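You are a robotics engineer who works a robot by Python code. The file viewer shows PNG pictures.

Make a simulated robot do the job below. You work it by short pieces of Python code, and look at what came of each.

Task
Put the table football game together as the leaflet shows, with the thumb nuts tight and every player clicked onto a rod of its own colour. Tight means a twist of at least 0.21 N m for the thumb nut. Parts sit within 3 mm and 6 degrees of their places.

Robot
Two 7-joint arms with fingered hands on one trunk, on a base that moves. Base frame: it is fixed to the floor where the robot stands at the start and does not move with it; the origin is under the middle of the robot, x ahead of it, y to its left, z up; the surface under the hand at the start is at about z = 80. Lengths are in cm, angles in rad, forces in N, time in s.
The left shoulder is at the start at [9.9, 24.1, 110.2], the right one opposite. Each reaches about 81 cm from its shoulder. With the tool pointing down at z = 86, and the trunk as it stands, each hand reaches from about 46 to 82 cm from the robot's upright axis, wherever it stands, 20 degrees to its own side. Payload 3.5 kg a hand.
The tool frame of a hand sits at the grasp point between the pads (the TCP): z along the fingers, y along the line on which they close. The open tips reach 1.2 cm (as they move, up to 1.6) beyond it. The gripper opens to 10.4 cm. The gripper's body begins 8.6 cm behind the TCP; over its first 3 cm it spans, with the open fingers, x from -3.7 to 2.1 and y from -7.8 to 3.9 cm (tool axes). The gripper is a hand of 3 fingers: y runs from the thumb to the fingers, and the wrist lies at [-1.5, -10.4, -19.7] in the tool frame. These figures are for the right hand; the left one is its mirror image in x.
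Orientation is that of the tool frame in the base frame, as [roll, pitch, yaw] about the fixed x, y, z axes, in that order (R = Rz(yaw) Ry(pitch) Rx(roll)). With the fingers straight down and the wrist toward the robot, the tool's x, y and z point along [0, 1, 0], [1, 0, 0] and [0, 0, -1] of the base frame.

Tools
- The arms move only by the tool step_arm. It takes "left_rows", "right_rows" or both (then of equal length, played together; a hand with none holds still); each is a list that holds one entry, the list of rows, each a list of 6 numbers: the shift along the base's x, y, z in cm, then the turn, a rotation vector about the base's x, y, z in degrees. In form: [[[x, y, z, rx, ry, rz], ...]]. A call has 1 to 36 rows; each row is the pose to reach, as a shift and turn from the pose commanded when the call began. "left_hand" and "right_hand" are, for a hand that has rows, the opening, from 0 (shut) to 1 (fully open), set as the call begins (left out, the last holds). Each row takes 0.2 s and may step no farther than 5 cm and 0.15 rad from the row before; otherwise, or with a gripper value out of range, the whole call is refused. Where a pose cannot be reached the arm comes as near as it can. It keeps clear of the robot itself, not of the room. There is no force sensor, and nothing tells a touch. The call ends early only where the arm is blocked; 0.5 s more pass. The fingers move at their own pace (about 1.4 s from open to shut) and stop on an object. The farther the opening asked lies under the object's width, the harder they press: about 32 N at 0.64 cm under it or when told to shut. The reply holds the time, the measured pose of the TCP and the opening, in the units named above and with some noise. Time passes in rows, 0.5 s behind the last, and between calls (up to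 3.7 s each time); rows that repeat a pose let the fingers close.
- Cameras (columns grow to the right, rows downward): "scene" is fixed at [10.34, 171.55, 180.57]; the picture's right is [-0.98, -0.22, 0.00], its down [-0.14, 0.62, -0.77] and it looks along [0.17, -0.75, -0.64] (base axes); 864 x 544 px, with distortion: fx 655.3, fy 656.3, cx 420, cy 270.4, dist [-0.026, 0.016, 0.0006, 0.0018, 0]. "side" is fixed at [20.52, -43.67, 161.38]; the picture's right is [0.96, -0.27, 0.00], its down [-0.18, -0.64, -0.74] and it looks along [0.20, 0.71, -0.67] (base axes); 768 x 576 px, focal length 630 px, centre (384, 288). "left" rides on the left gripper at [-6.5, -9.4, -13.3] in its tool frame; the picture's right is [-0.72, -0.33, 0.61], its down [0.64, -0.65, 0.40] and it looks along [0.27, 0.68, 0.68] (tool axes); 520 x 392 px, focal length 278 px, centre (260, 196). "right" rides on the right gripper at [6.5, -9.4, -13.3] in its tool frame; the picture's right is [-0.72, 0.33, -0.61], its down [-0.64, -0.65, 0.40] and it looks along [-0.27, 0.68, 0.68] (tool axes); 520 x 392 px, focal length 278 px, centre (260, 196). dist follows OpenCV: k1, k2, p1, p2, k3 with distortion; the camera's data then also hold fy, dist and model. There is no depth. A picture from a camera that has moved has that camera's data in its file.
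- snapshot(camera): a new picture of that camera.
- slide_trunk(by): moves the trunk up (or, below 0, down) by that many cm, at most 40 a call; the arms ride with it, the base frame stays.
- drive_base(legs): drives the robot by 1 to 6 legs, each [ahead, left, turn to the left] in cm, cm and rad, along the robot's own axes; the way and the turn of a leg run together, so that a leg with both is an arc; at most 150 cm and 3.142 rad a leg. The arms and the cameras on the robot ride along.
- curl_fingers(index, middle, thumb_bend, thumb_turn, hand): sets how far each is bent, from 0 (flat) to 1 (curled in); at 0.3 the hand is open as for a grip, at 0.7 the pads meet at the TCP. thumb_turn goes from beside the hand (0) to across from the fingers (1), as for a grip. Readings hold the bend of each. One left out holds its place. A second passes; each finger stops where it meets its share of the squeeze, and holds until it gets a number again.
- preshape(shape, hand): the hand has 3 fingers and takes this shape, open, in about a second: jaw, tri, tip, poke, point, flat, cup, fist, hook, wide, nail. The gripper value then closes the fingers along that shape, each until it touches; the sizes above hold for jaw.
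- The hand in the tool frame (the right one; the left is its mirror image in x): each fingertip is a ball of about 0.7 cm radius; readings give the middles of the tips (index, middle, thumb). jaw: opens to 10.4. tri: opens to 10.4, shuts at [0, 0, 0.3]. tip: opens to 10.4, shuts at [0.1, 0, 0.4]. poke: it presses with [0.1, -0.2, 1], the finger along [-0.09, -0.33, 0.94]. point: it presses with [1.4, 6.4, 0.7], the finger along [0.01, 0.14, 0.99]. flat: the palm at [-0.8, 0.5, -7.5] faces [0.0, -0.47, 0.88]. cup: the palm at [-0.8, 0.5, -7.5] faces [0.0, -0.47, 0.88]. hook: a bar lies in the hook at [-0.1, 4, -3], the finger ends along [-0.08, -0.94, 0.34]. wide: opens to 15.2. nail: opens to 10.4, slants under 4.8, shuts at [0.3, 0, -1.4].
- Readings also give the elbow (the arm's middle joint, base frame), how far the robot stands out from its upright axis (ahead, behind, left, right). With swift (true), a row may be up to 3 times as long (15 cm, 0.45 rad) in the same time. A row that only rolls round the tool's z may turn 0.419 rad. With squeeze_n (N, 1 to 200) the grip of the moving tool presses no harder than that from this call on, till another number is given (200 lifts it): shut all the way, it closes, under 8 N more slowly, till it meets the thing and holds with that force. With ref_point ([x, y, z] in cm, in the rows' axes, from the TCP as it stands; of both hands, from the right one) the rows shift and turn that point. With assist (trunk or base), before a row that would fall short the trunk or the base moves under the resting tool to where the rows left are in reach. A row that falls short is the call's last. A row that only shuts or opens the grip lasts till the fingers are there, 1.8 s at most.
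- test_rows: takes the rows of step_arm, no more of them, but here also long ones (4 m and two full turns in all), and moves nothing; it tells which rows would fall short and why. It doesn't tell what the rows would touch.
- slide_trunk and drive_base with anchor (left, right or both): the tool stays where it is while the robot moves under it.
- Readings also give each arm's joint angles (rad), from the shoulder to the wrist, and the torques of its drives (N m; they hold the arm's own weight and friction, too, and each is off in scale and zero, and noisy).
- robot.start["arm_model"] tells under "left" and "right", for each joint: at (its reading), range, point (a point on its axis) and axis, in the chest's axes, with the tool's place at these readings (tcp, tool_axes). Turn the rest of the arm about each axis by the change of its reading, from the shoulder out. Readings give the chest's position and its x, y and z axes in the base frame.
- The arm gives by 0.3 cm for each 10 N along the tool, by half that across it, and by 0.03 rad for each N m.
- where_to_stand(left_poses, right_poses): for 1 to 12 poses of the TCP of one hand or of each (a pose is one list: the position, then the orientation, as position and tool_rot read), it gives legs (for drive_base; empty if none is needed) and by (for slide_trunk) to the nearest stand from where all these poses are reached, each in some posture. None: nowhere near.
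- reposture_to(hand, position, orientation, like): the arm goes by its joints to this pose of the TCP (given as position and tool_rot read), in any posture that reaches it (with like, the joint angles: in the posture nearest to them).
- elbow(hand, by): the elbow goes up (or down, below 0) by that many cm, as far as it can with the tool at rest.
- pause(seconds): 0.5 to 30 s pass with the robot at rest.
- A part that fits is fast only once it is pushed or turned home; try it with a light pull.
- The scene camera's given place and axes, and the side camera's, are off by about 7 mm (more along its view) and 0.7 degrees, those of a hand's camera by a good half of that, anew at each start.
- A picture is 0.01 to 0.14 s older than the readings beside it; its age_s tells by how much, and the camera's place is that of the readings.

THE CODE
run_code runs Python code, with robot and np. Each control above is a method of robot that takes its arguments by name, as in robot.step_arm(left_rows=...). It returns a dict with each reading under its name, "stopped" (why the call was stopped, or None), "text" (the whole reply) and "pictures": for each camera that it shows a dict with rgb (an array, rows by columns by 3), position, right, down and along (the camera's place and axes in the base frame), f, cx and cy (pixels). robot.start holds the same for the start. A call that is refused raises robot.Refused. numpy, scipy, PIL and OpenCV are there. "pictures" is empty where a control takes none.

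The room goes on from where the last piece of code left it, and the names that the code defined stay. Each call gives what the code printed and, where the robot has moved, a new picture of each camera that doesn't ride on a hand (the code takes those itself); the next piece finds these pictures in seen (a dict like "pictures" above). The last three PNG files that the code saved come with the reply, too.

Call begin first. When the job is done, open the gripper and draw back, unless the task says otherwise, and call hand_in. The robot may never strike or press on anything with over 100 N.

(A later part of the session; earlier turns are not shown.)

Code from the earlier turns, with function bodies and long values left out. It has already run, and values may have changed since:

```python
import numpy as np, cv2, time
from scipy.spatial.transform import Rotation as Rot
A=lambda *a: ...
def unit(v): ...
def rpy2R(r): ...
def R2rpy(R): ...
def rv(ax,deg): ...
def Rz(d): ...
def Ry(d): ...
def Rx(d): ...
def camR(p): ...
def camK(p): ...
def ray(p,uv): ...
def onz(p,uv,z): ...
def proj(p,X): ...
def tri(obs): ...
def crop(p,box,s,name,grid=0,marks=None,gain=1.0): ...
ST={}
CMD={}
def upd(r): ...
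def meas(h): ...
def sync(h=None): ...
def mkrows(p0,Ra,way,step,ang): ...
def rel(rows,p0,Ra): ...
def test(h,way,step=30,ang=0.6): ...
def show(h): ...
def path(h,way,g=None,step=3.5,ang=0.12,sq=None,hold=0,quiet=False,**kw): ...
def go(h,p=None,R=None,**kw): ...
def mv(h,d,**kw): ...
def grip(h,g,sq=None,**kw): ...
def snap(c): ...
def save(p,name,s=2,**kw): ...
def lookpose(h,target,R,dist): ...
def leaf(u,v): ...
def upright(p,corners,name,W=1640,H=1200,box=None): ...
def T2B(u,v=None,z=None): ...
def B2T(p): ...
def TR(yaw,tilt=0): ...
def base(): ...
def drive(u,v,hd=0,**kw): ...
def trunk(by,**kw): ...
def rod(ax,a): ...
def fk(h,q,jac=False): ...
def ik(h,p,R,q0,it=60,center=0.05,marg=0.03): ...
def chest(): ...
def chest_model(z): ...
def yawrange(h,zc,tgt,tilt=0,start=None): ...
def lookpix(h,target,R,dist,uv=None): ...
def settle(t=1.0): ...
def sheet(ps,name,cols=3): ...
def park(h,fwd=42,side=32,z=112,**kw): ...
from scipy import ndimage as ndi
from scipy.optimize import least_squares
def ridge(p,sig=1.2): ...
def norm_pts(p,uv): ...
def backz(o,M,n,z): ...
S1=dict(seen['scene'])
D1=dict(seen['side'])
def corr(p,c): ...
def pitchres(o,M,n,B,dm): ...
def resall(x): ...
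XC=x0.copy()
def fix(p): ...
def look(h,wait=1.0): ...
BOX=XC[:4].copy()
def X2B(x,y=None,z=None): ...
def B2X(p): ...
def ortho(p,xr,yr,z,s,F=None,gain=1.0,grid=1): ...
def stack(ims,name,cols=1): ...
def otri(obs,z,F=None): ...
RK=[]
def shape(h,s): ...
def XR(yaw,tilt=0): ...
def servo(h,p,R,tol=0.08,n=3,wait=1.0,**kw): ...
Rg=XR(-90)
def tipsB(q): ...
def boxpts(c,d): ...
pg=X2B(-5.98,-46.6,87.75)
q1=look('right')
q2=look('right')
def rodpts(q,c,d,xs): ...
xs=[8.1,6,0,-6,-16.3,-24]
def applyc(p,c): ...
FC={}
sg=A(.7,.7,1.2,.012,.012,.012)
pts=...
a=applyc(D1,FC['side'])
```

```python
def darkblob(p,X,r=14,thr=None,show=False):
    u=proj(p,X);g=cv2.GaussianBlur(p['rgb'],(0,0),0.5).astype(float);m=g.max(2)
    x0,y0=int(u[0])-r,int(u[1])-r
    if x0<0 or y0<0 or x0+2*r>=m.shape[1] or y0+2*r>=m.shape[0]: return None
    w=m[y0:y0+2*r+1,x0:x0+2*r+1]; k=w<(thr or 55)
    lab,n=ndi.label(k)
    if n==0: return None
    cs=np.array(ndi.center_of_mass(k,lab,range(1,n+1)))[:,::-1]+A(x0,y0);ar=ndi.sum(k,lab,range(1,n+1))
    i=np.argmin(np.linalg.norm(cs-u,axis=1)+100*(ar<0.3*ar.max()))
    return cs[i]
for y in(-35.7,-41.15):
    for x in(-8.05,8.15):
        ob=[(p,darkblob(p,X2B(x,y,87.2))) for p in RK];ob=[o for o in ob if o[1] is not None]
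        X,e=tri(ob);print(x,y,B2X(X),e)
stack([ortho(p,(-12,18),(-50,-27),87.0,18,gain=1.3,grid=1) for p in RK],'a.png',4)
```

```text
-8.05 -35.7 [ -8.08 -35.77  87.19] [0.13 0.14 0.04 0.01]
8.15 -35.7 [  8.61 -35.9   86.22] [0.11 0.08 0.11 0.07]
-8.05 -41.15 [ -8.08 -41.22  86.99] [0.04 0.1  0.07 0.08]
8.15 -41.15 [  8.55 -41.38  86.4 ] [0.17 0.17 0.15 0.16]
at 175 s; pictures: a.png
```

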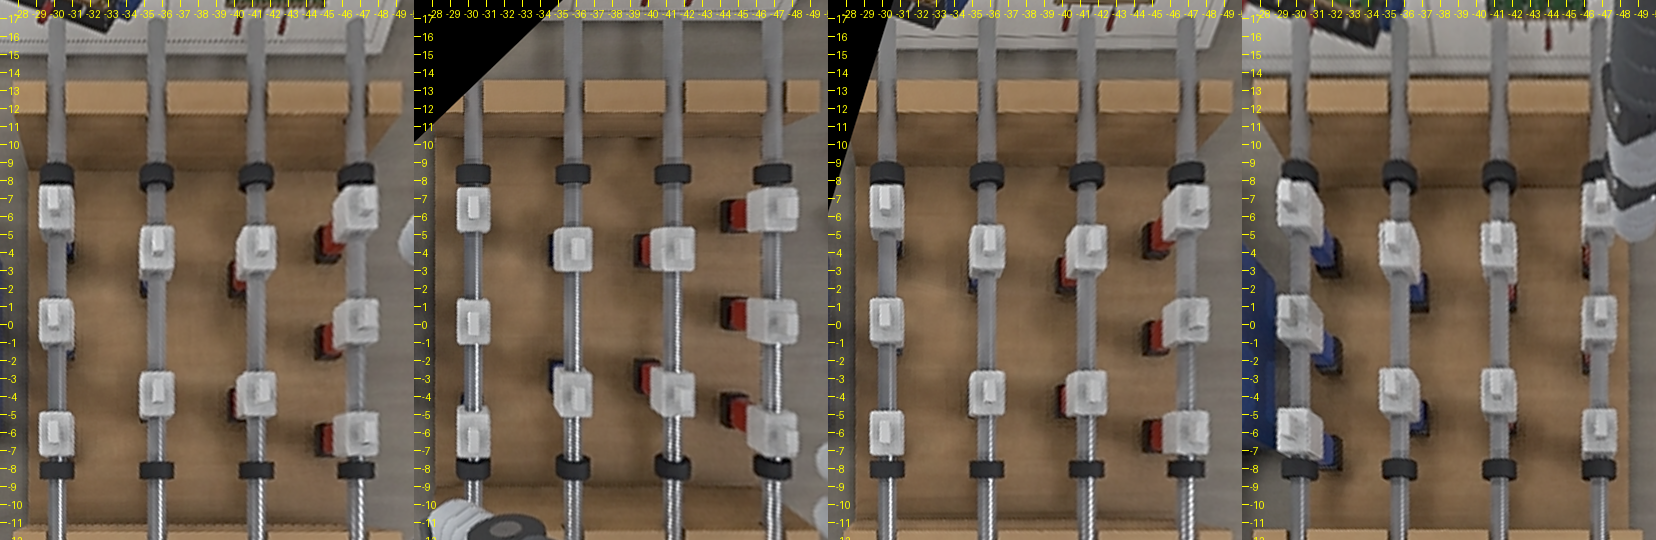

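```python
q=look('right');print(B2X(q['hand'][0]),B2X(q['tcp'][0]),B2X(CMD['right'][0]),q['tips'])
q=servo('right',X2B(-5.95,-46.7,89.0),Rg)
q=servo('right',X2B(-5.95,-46.7,88.05),Rg,step=0.5)
grip('right',0.31,hold=2)
q3=look('right')
save(q3,'a.png')
```

```text
[ -5.89 -46.31  89.91] [ -5.87 -46.28  89.89] [ -5.98 -46.6   89.75] [[ 0.84  1.25  0.47]
 [-0.85  1.37  0.29]
 [-0.04 -1.01  0.13]]
right servo at [ -5.97 -46.78  89.06] err [ 0.   -0.08  0.06] [-0.17 -0.09 -0.04] w 0.83 q [1.681, 0.325, -2.04, 1.26, -1.805, 1.655, -0.59]
right servo at [ -5.87 -46.69  88.65] err [0.07 0.03 0.6 ] [ 0.14 -0.2  -0.05] w 0.84 q [1.667, 0.323, -2.039, 1.243, -1.813, 1.641, -0.593]
right p [42.1   2.63 87.03] err [-0.04 -0.01 -1.02] rerr [0.08 0.44 0.15] w 3.25 q [1.642, 0.318, -2.049, 1.23, -1.819, 1.62, -0.593]
at 188 s; pictures: scene, side, a.png
```

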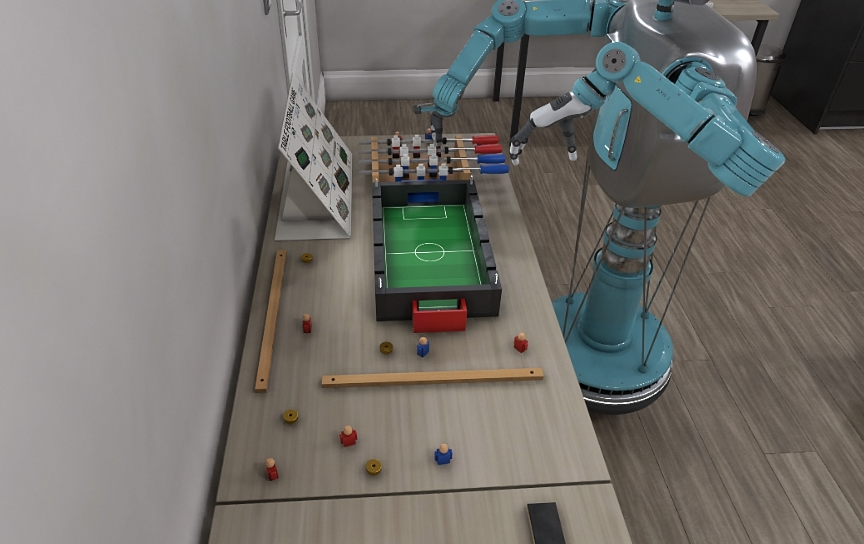

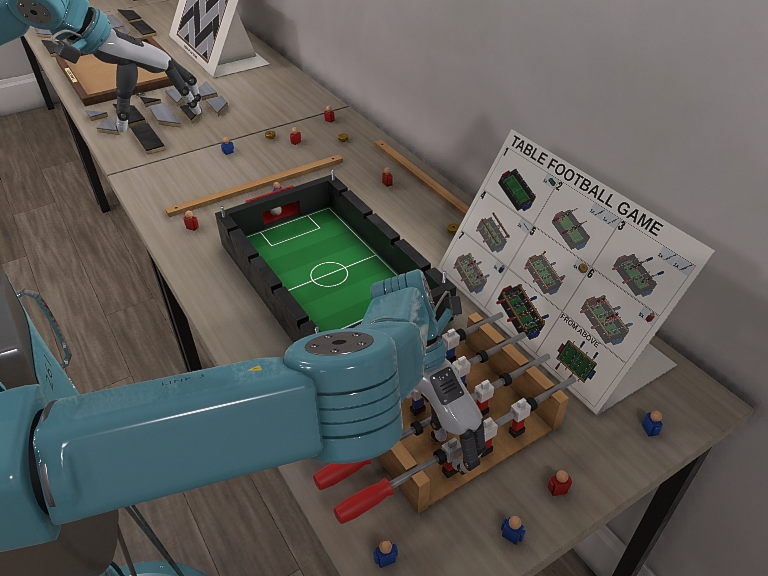

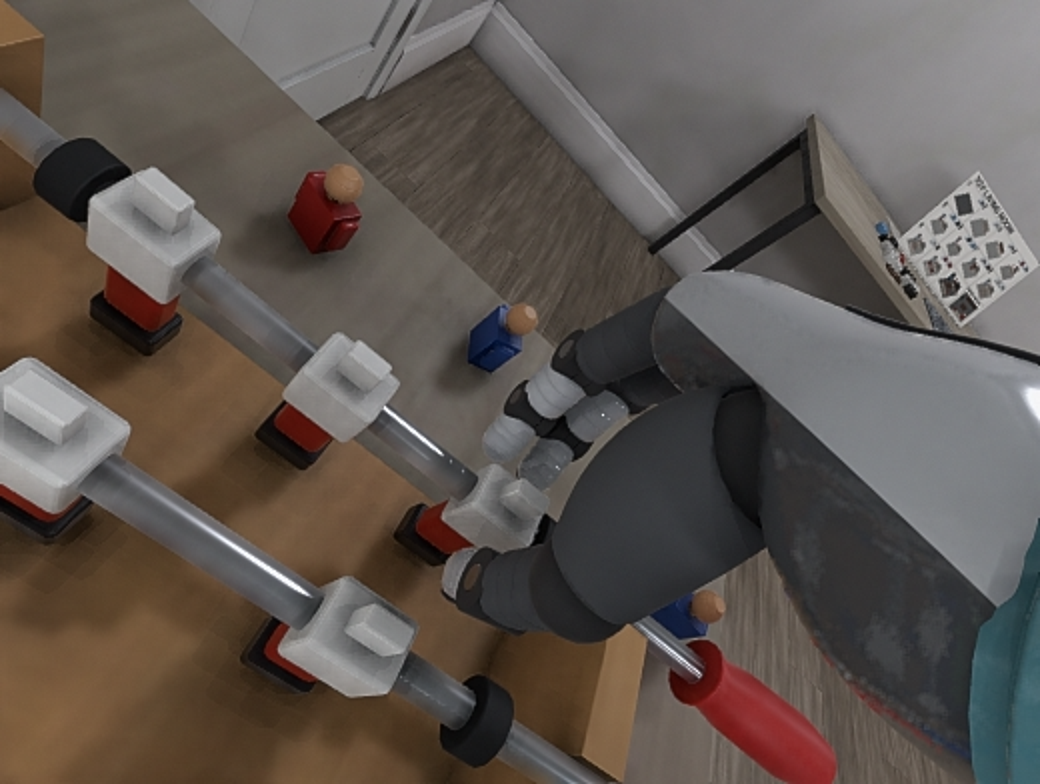

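```python
def servo(h,p,R,tol=0.08,n=3,wait=1.0,noz=False,quiet=False,**kw):
    p=np.array(p,float)
    r=go(h,p,R,quiet=True,**kw)
    for i in range(n):
        q=look(h,wait); pm,Rm=q['hand']
        e=pm-p; er=np.degrees(Rot.from_matrix(Rm@R.T).as_rotvec()); ee=e.copy()
        if noz: ee[2]=0
        if (np.linalg.norm(ee)<tol and np.linalg.norm(er)<0.25) or i==n-1: break
        if i>0 and np.linalg.norm(ee)>0.35: print('not converging - contact?');break
        k=0.8
        CMD[h]=(p+k*ee,Rot.from_rotvec(np.radians(er)*k).as_matrix()@R); go(h,p,R,quiet=True)
    if not quiet: print(h,'servo at',B2X(pm),'err',e,er,'w',ST[h+'_gripper_width'],'q',ST[h+'_joint angles'])
    return q
CMD['right']=q3['hand']
q=servo('right',X2B(-5.95,-46.8,87.1),Rg)
grip('right',0,sq=28,hold=3)
q1=look('right');print(q1['tips'],B2X(q1['hand'][0]))
mv('right',(0,0,2.0),step=0.7)
q2=look('right',3);print(q2['tips'],B2X(q2['hand'][0]),ST['right_gripper_width'])
sheet([q1,q2],'a.png',2)
```

```text
right servo at [ -5.92 -46.81  87.08] err [ 0.03 -0.   -0.02] [0.1  0.39 0.09] w 3.24 q [1.642, 0.316, -2.049, 1.225, -1.819, 1.62, -0.599]
right p [42.13  2.58 86.95] err [-0.04  0.03 -0.15] rerr [0.1  0.39 0.09] w 1.25 q [1.641, 0.316, -2.049, 1.223, -1.819, 1.62, -0.599]
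[[ 0.91  1.39  0.36]
 [-0.84  1.41  0.35]
 [ 0.08 -1.37  0.19]] [ -5.98 -46.78  87.01]
right p [42.12  2.52 88.95] err [-0.05 -0.03 -0.15] rerr [0.21 0.42 0.09] w 1.24 q [1.681, 0.333, -2.037, 1.267, -1.803, 1.651, -0.595]
[[ 0.91  1.39  0.36]
 [-0.84  1.41  0.35]
 [ 0.08 -1.37  0.19]] [ -5.98 -46.73  88.98] 1.24
at 201 s; pictures: scene, side, a.png
```

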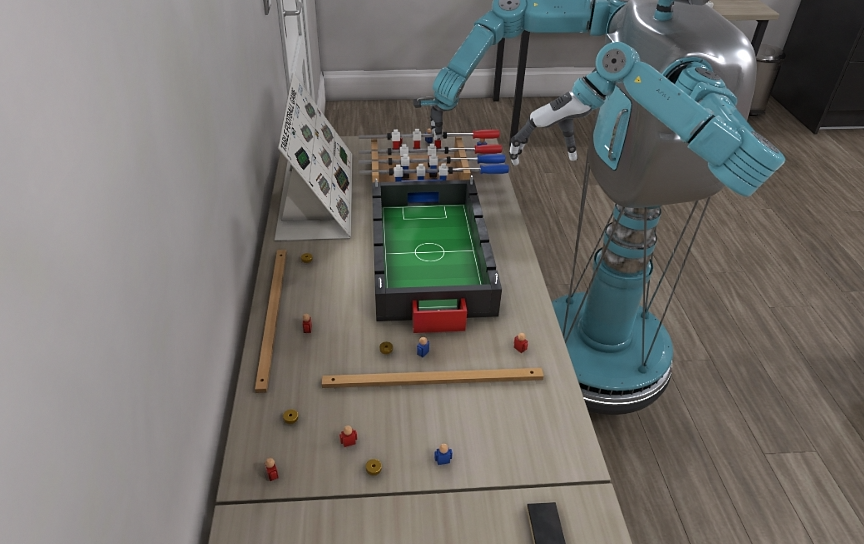

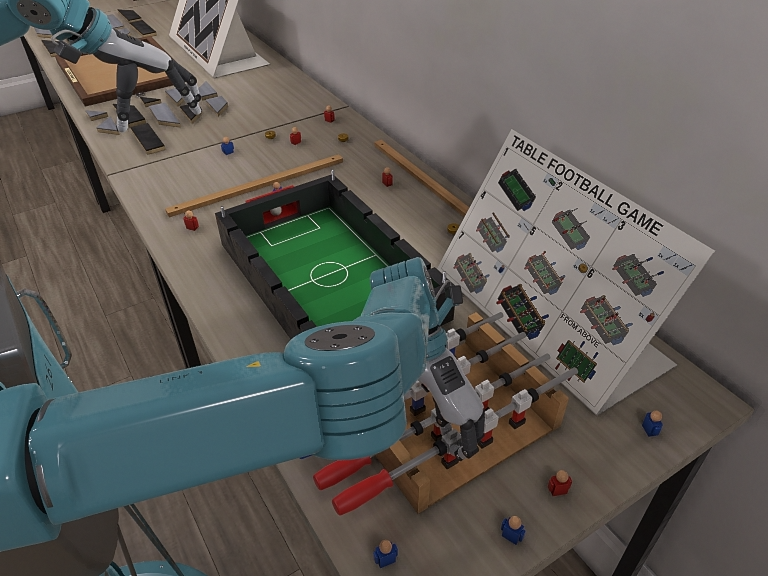

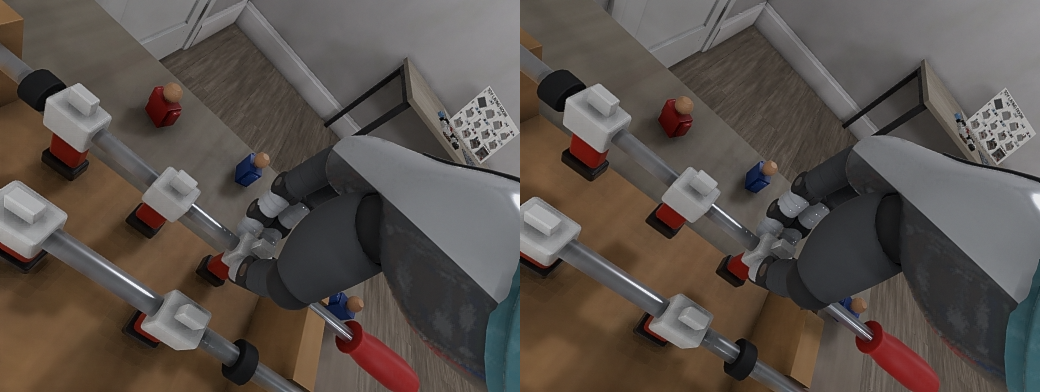

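```python
mv('right',(0,0,10.5),step=1.5)
drive(-12,54)
q=look('right');print(q['tips'],B2X(q['hand'][0]))
print(test('right',[(X2B(-5.98,-4.92,99),Rg),(X2B(-5.98,-4.92,87.5),Rg)]))
go('right',X2B(-5.98,-4.92,99),Rg)
q=servo('right',X2B(-5.98,-4.92,89.6),Rg,step=1.5)
def slotmarks(y): return X2B(A([(x,y+d,88.47) for x in(-13.45,-11.25,11.25,13.45) for d in(-.55,.55)]))
crop(q,(0,0,520,392),2.4,'a.png',marks=proj(q,slotmarks(-5)),gain=1.4)
```

```text
right p [42.06  2.54 99.44] err [-0.11 -0.01 -0.16] rerr [0.21 0.42 0.09] w 1.24 q [1.873, 0.393, -1.963, 1.375, -1.71, 1.815, -0.648]
base (array([-11.96,  53.8 ]), np.float64(-0.1842239412061275)) None
[[ 0.91  1.39  0.36]
 [-0.84  1.41  0.35]
 [ 0.08 -1.37  0.19]] [-4.58 -6.99 99.42]
every row is in reach
right fingertips at the last pose, as now bent (base frame): [[31.4, 41.5, 87.1], [29.8, 41.1, 87.1], [29.9, 43.9, 87.3]]
right p [30.12 42.61 98.97] err [-0.07 -0.07 -0.03] rerr [ 0.23 -0.05  0.04] w 1.24 q [1.885, 0.361, -1.991, 1.435, -1.669, 1.803, -0.557]
right servo at [-6.03 -4.9  89.63] err [-0.05  0.    0.03] [-0.19 -0.16  0.03] w 1.19 q [1.705, 0.297, -2.07, 1.325, -1.759, 1.66, -0.511]
at 212 s; pictures: scene, side, a.png
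```

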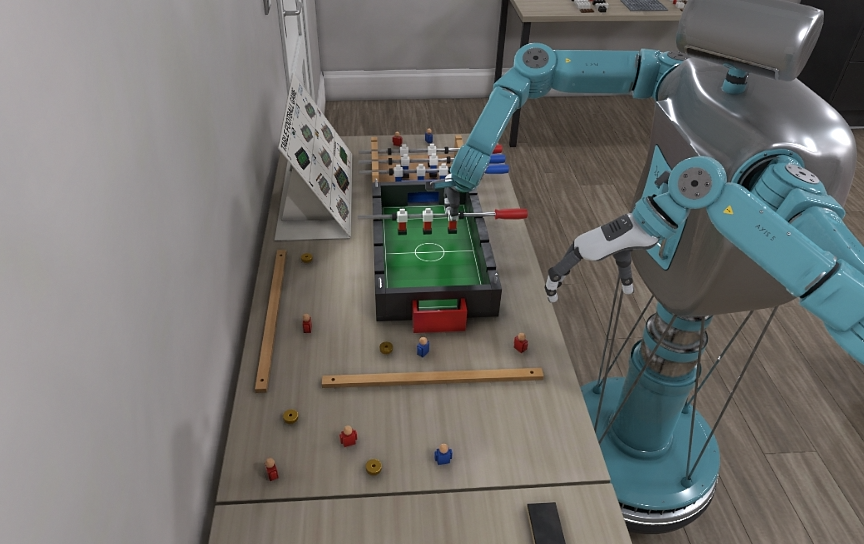

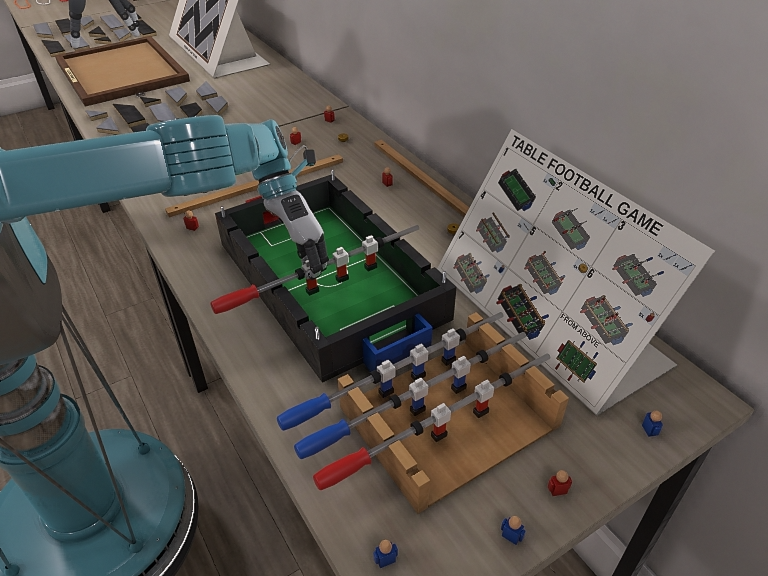

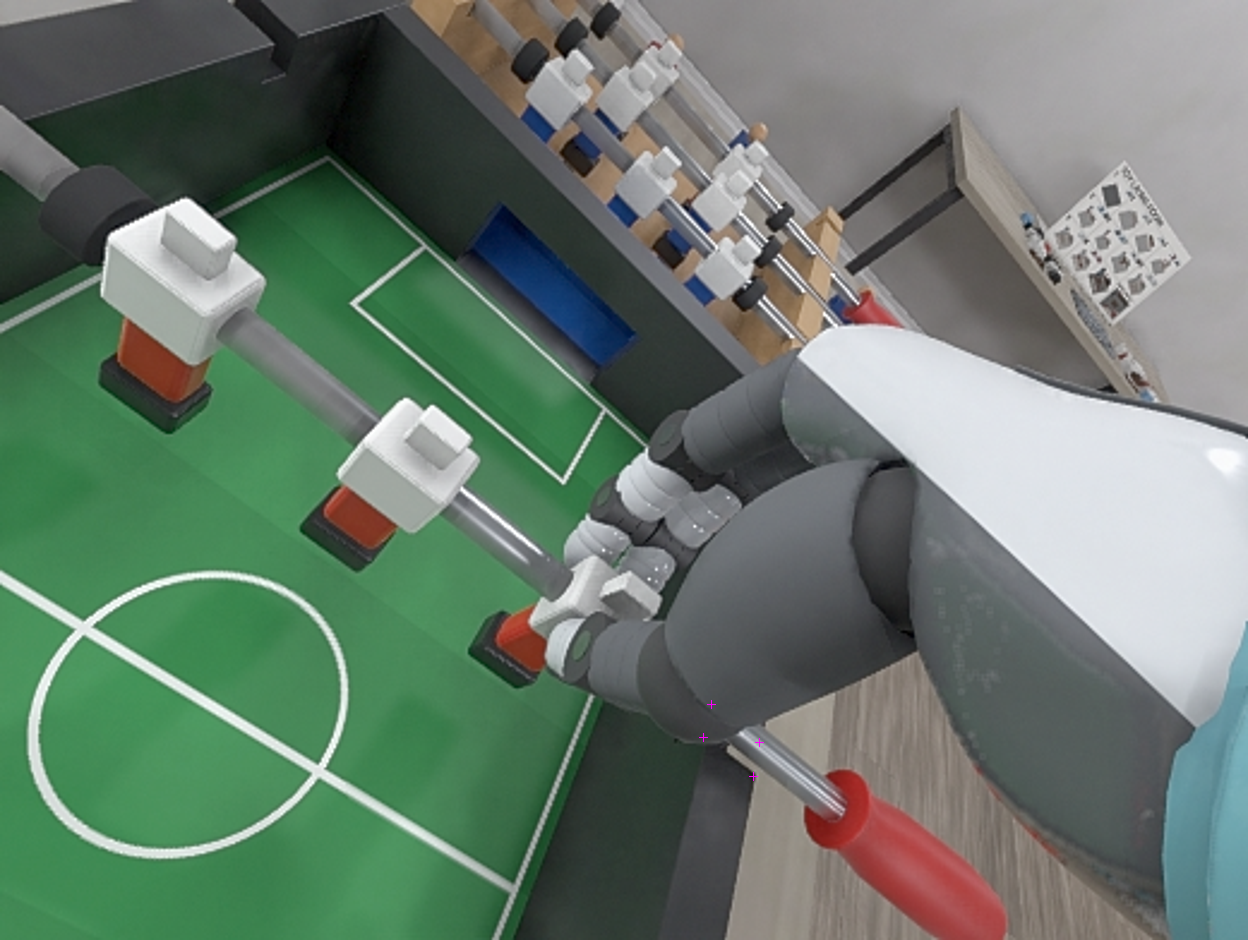

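```python
def boxfit(q,free_z=False):
    rp=ridge(q,1.6);rn=norm_pts(q,rp);o,M=A(q['position']),camR(q)
    f=lambda d:pitchres(o,M,rn,BOX+A(d[0],d[1],d[3] if free_z else 0,d[2]),XC[4:10])
    d=np.zeros(4)
    for fs in(.2,.04): s=least_squares(f,d,loss='cauchy',f_scale=fs);d=s.x
    dd=A(d[0],d[1],d[3])@Rz(BOX[3])
    print('boxfit dxyz',dd,'dth',round(d[2],2),'n',len(rp),'res',np.median(np.abs(s.fun)).round(3));return dd,d[2]
boxfit(q,True)
go('right',X2B(-5.98,-4.92,87.85),Rg,step=0.5)
q4=look('right');print(B2X(q4['hand'][0]),q4['tips'])
sheet([q,q4],'a.png',2)
a=applyc(snap('scene'),FC['scene']);crop(a,(350,190,540,250),7,'b.png',gain=1.4)
a=applyc(snap('side'),FC['side']);crop(a,(200,200,440,330),5,'c.png',gain=1.4)
```

```text
boxfit dxyz [-0.03 -0.07  0.02] dth 0.06 n 993 res 0.022
right p [30.22 42.68 88.13] err [0.03 0.   0.28] rerr [-0.2  -0.24 -0.08] w 1.19 q [1.67, 0.281, -2.08, 1.286, -1.775, 1.634, -0.515]
[-6.01 -4.91 88.03] [[ 0.93  1.37  0.49]
 [-0.75  1.37  0.43]
 [ 0.08 -1.37  0.19]]
at 214 s; pictures: scene, side, a.png, b.png, c.png
```

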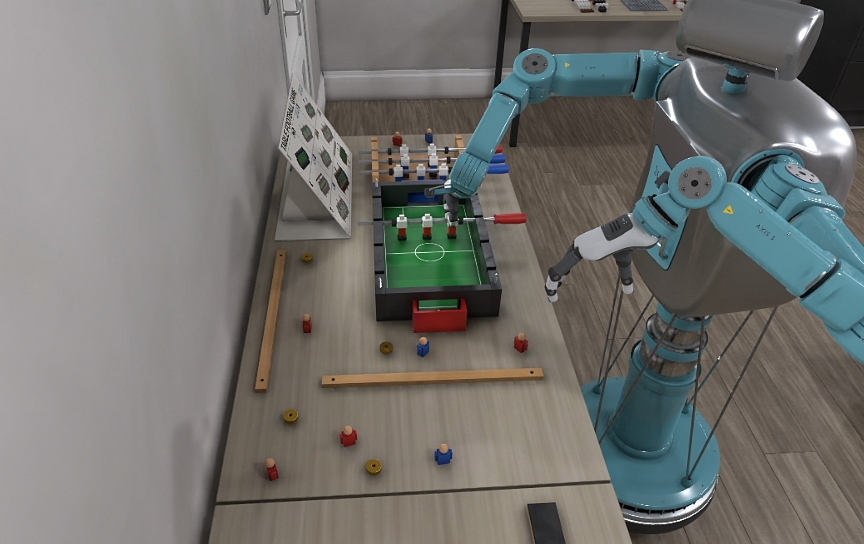

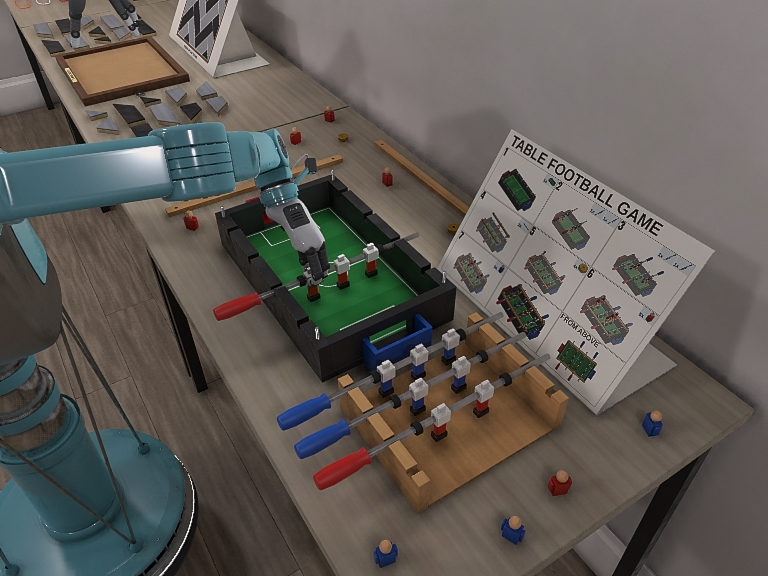

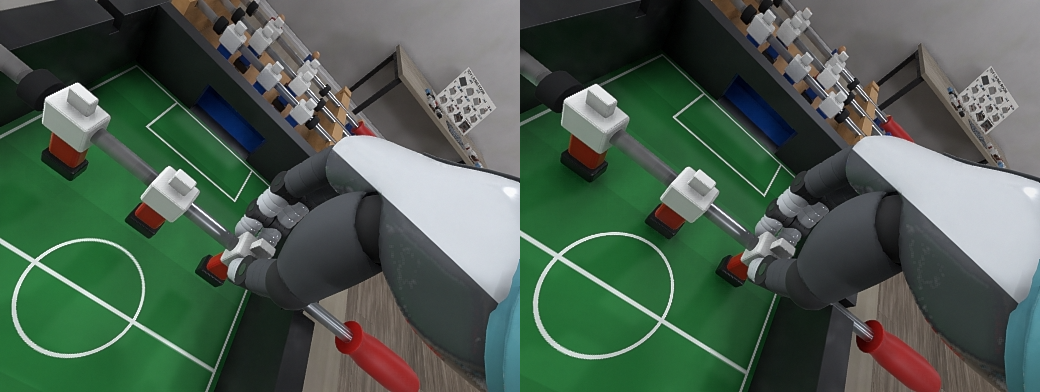

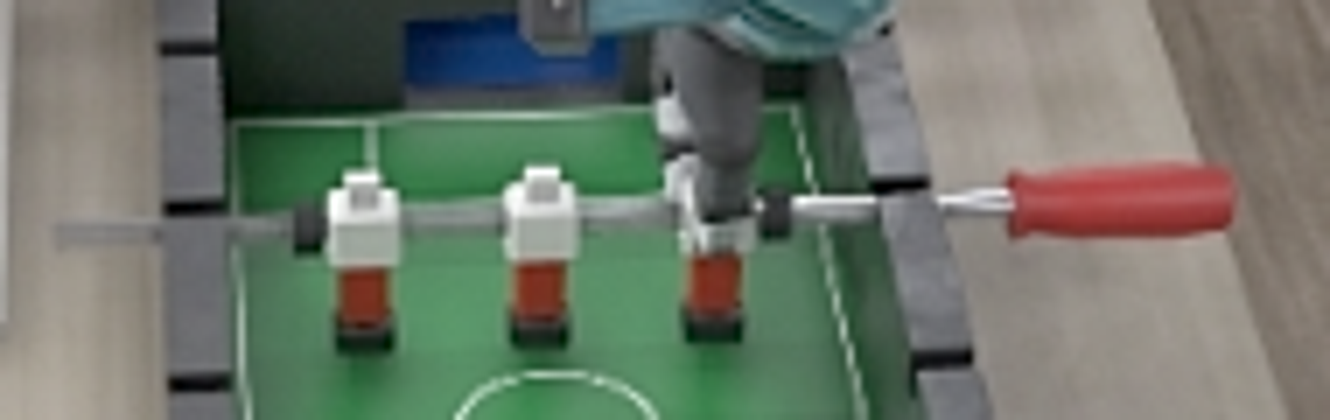

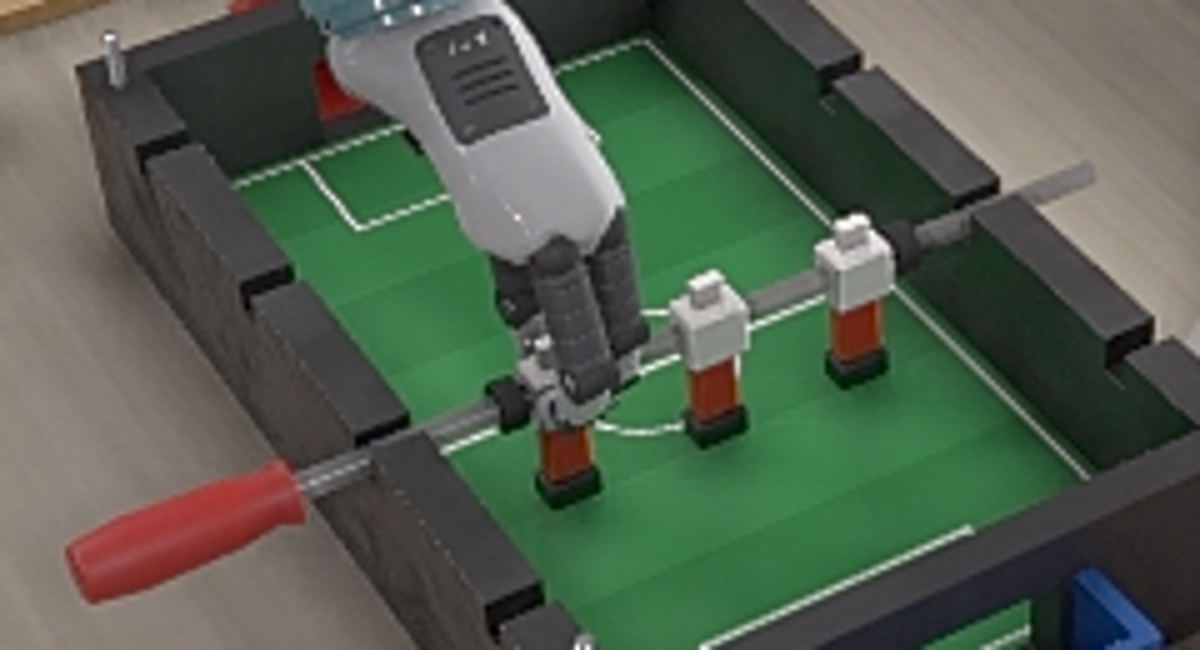

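```python
grip('right',0.31,hold=2,quiet=True)
go('right',X2B(-5.98,-4.92,99),Rg,step=2,quiet=True)
qa=look('right')
drive(-13,19)
go('right',X2B(-3.9,-41.3,99),Rg,quiet=True)
q=servo('right',X2B(-3.9,-41.3,90.5),Rg)
m=np.vstack([proj(q,X2B(boxpts((x,-41.3,87.0),(2.2,1.6,1.8)))) for x in(-3.9,4.1)]+[proj(q,tipsB(q))])
crop(q,(60,110,320,370),4,'a.png',marks=m,gain=1.2);save(qa,'b.png')
```

```text
base (array([-13.11,  19.56]), np.float64(-0.012336602666881191)) None
right servo at [ -3.89 -41.26  90.6 ] err [0.   0.05 0.1 ] [ 0.03  0.17 -0.13] w 3.12 q [1.695, 0.283, -2.051, 1.169, -1.772, 1.646, -0.654]
at 226 s; pictures: scene, side, a.png, b.png
```

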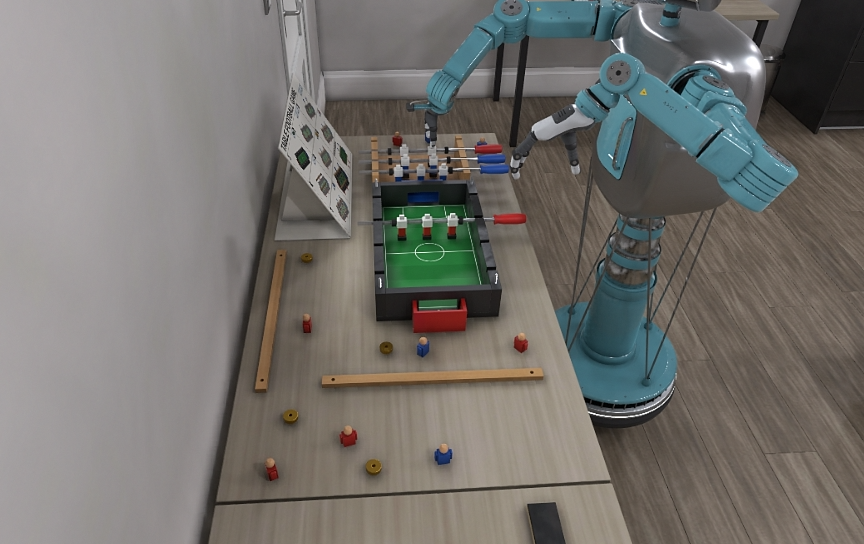

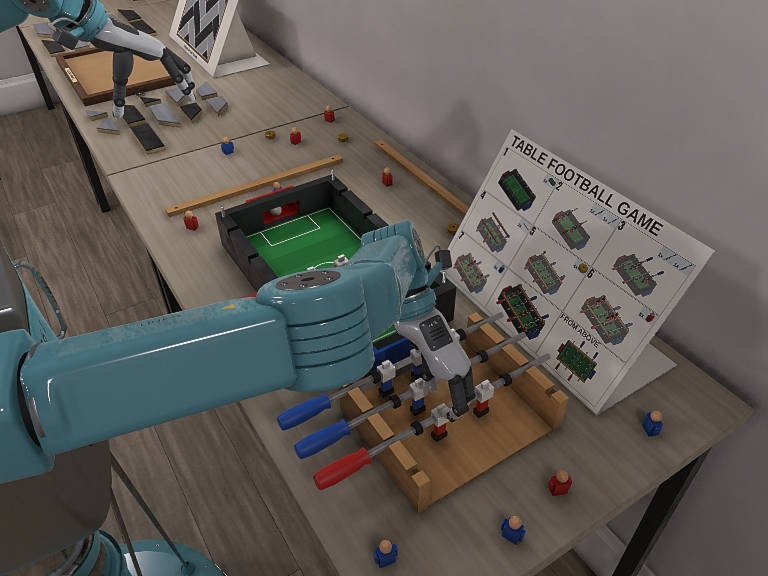

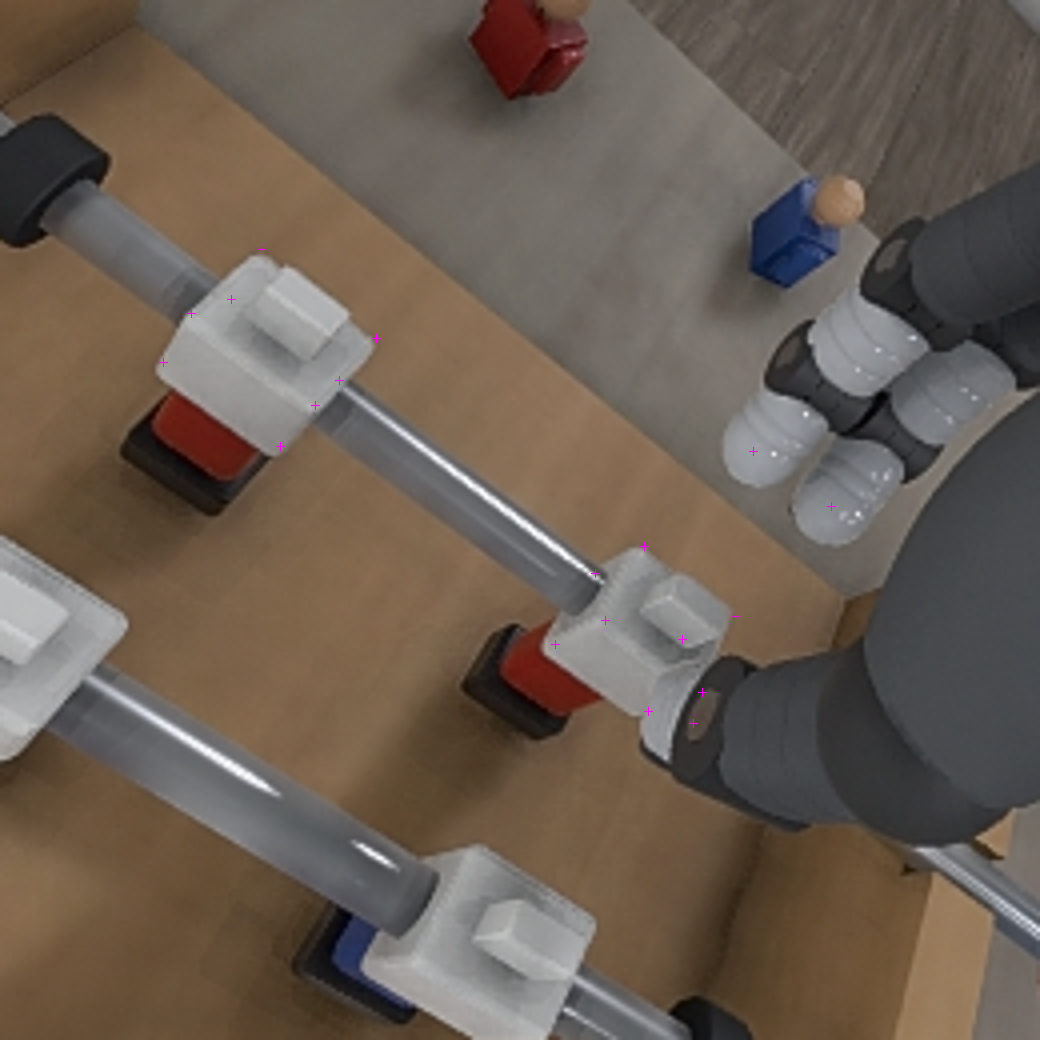

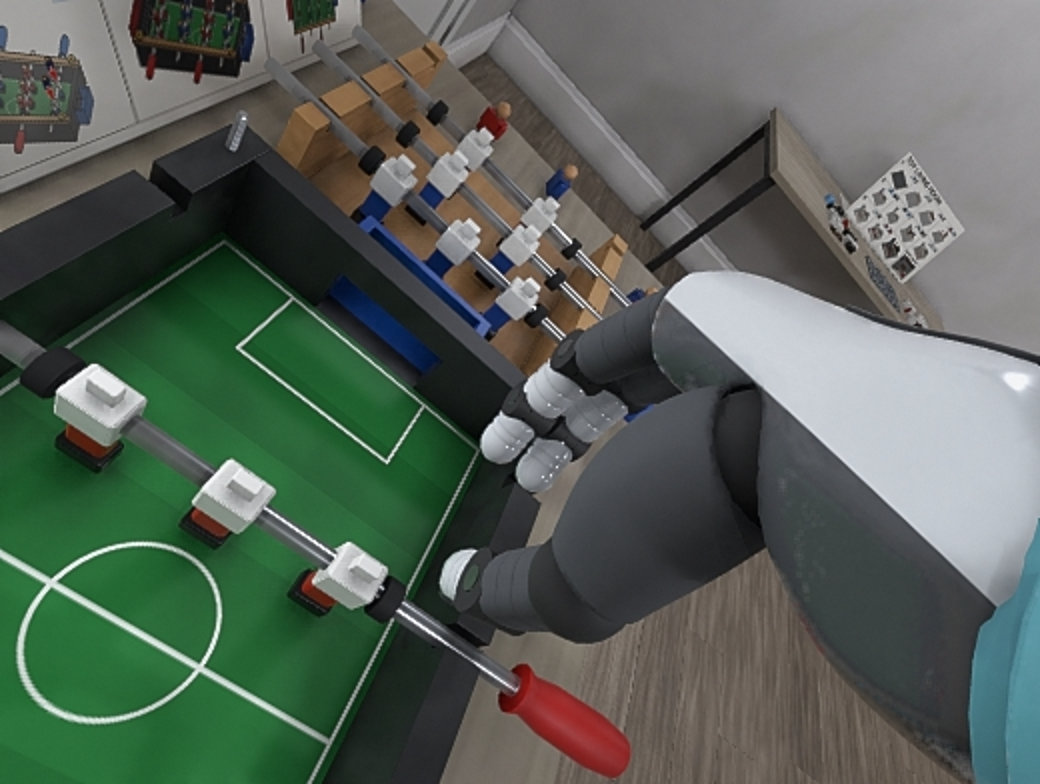

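```python
def pickrod(x,y):
    servo('right',X2B(x,y,87.1),Rg,step=1.2,n=2,noz=True)
    grip('right',0,sq=28,hold=3,quiet=True)
    q1=look('right');print(q1['tips'],B2X(q1['hand'][0]))
    mv('right',(0,0,2.0),step=0.7,quiet=True)
    q2=look('right',2);print(q2['tips'],B2X(q2['hand'][0]),ST['right_gripper_width'])
    sheet([q1,q2],'a.png',2);return q1,q2
q1,q2=pickrod(-3.8,-41.3)
```

```text
right servo at [ -3.77 -41.27  87.14] err [0.02 0.04 0.04] [-0.    0.13  0.38] w 3.12 q [1.625, 0.253, -2.068, 1.103, -1.803, 1.59, -0.658]
[[ 1.02  1.3   0.35]
 [-0.62  1.29  0.4 ]
 [ 0.14 -1.28  0.2 ]] [ -3.77 -41.28  87.1 ]
[[ 0.86  1.35  0.36]
 [-0.93  1.25  0.49]
 [ 0.13 -1.33  0.35]] [ -3.65 -41.11  89.02] 1.12
at 235 s; pictures: scene, side, a.png
```

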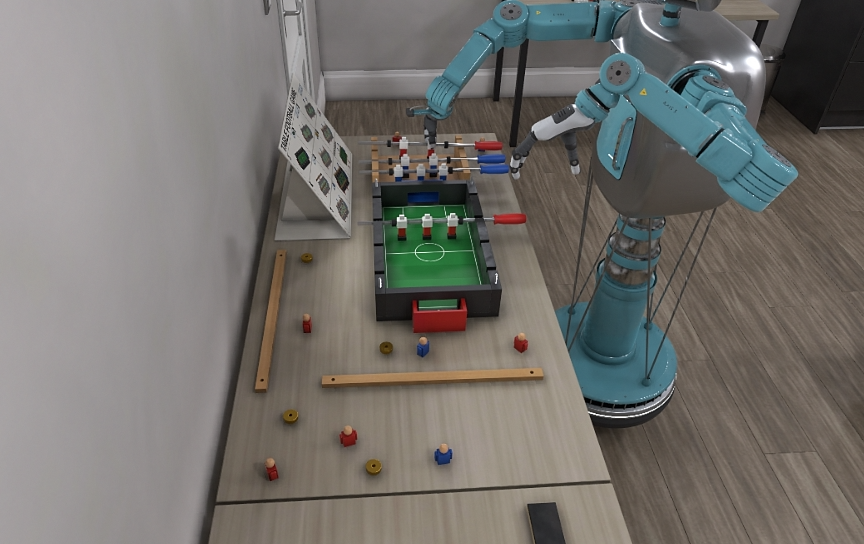

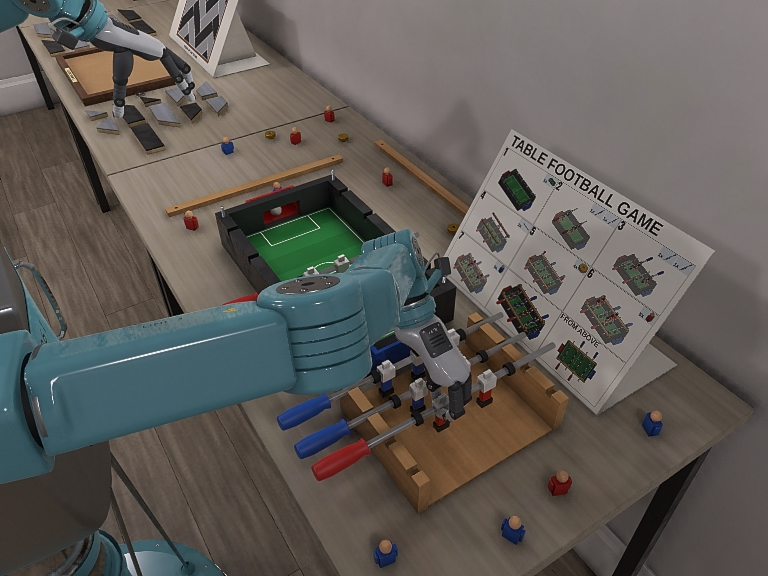

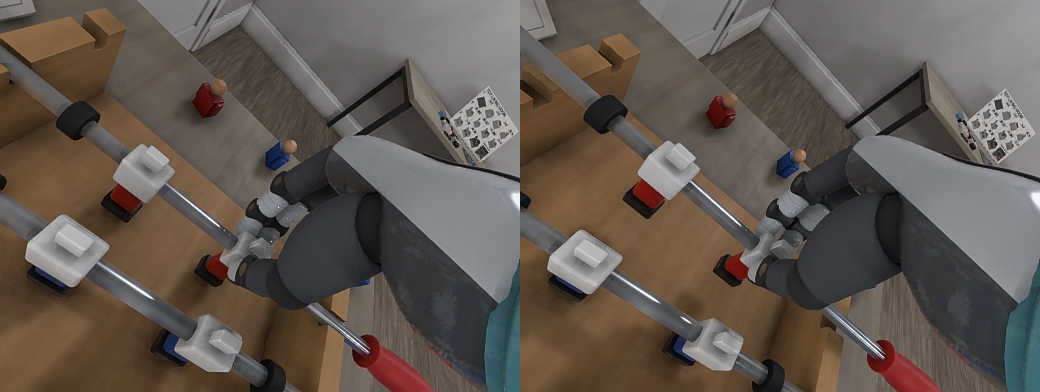

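```python
sd=[((-8.08,-35.75,87),(685,848)),((8.3,-35.75,87),(989,688)),((-8.08,-41.3,87),(760,939)),((8.3,-41.3,87),(1071,767)),((-12.35,19.8,90.95),(77,167)),((12.35,19.8,90.95),(465,48)),((12.35,-19.8,90.95),(855,393)),((-12.35,-19.8,90.95),(407,590)),((-13.45,21.9,88.47),(52,188)),((13.45,-21.9,88.47),(893,445)),((-13.45,-21.9,88.47),(412,661))]
sc=[((8.3,-41.3,87),(277,221)),((8.3,-35.75,87),(282,290)),((8.3,-30.2,87),(288,361)),((8.3,-46.85,87),(274,154)),((12.35,-19.8,90.95),(185,413)),((-12.35,-19.8,90.95),(852,392)),((12.35,19.8,90.95),(211,1107)),((-12.35,19.8,90.95),(1024,1078)),((13.45,21.9,88.47),(178,1217)),((-13.45,21.9,88.47),(1060,1180))]
for nm,p,L,o,s_ in(('scene',S1,sc,(350,120),7),('side',D1,sd,(200,160),3.5)):
    X=X2B(A([l[0] for l in L]));U=A([l[1] for l in L])/s_+A(o)-.5
    f=lambda c:np.r_[pitchres(*corr(p,c),p['rn'],BOX,XC[4:10])*6,(proj(applyc(p,c),X)-U).ravel(),c/sg*.3]
    s=least_squares(f,FC[nm],loss='soft_l1',f_scale=.4,x_scale=sg);FC[nm]=s.x
    print(nm,s.x[:3],np.degrees(s.x[3:]),(proj(applyc(p,s.x),X)-U).ravel())
def fixed(nm): return applyc(snap(nm),FC[nm])
mv('right',(0,0,10.5),step=1.5,quiet=True)
drive(-12,74)
go('right',X2B(-3.8,15,99),Rg,quiet=True)
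q=servo('right',X2B(-3.8,15,90),Rg,step=1.5)
boxfit(q,True)
sS=fixed('scene');sD=fixed('side')
M=X2B(A([(x,15,90) for x in(-24,-16.3,-8.08,8.3,16.7)]))
def cropat(p,X,w,h,s,name=None,marks=None,**kw):
    u=proj(p,X);return crop(p,(u[0]-w/2,u[1]-h/2,u[0]+w/2,u[1]+h/2),s,name,marks=None if marks is None else proj(p,marks),**kw)
cropat(sS,X2B(-4,15,90),220,60,6,'a.png',M,gain=1.4,grid=10);cropat(sD,X2B(-4,15,90),220,110,6,'b.png',M,gain=1.4,grid=10);save(q,'c.png',marks=proj(q,M),grid=20,gain=1.4)
```

```text
scene [-0.33  1.35 -1.21] [-0.19 -0.45  0.35] [ 0.02 -0.22 -0.02 -0.32 -0.17 -0.24 -0.2   0.04  0.03  0.37 -0.26  0.54 -0.1   0.05 -0.53 -0.26 -0.01 -0.08  0.04  0.19]
side [-0.27 -0.63  0.76] [ 0.08  0.42 -0.45] [-0.41 -1.04  0.16 -0.82 -0.35 -0.53 -0.03 -0.33 -0.32 -1.23 -0.4  -4.14  0.07 -0.26  0.16 -0.17 -0.03 -0.24  0.85  0.18  0.1   1.56]
base (array([-11.82,  73.75]), np.float64(0.446029633437778)) None
right servo at [-3.84 14.93 89.87] err [-0.02 -0.08 -0.13] [ 0.16 -0.03  0.02] w 1.15 q [1.679, 0.276, -2.037, 1.201, -1.78, 1.66, -0.604]
boxfit dxyz [-0.09 -0.05 -0.05] dth 0.11 n 721 res 0.019
at 247 s; pictures: scene, side, a.png, b.png, c.png
```

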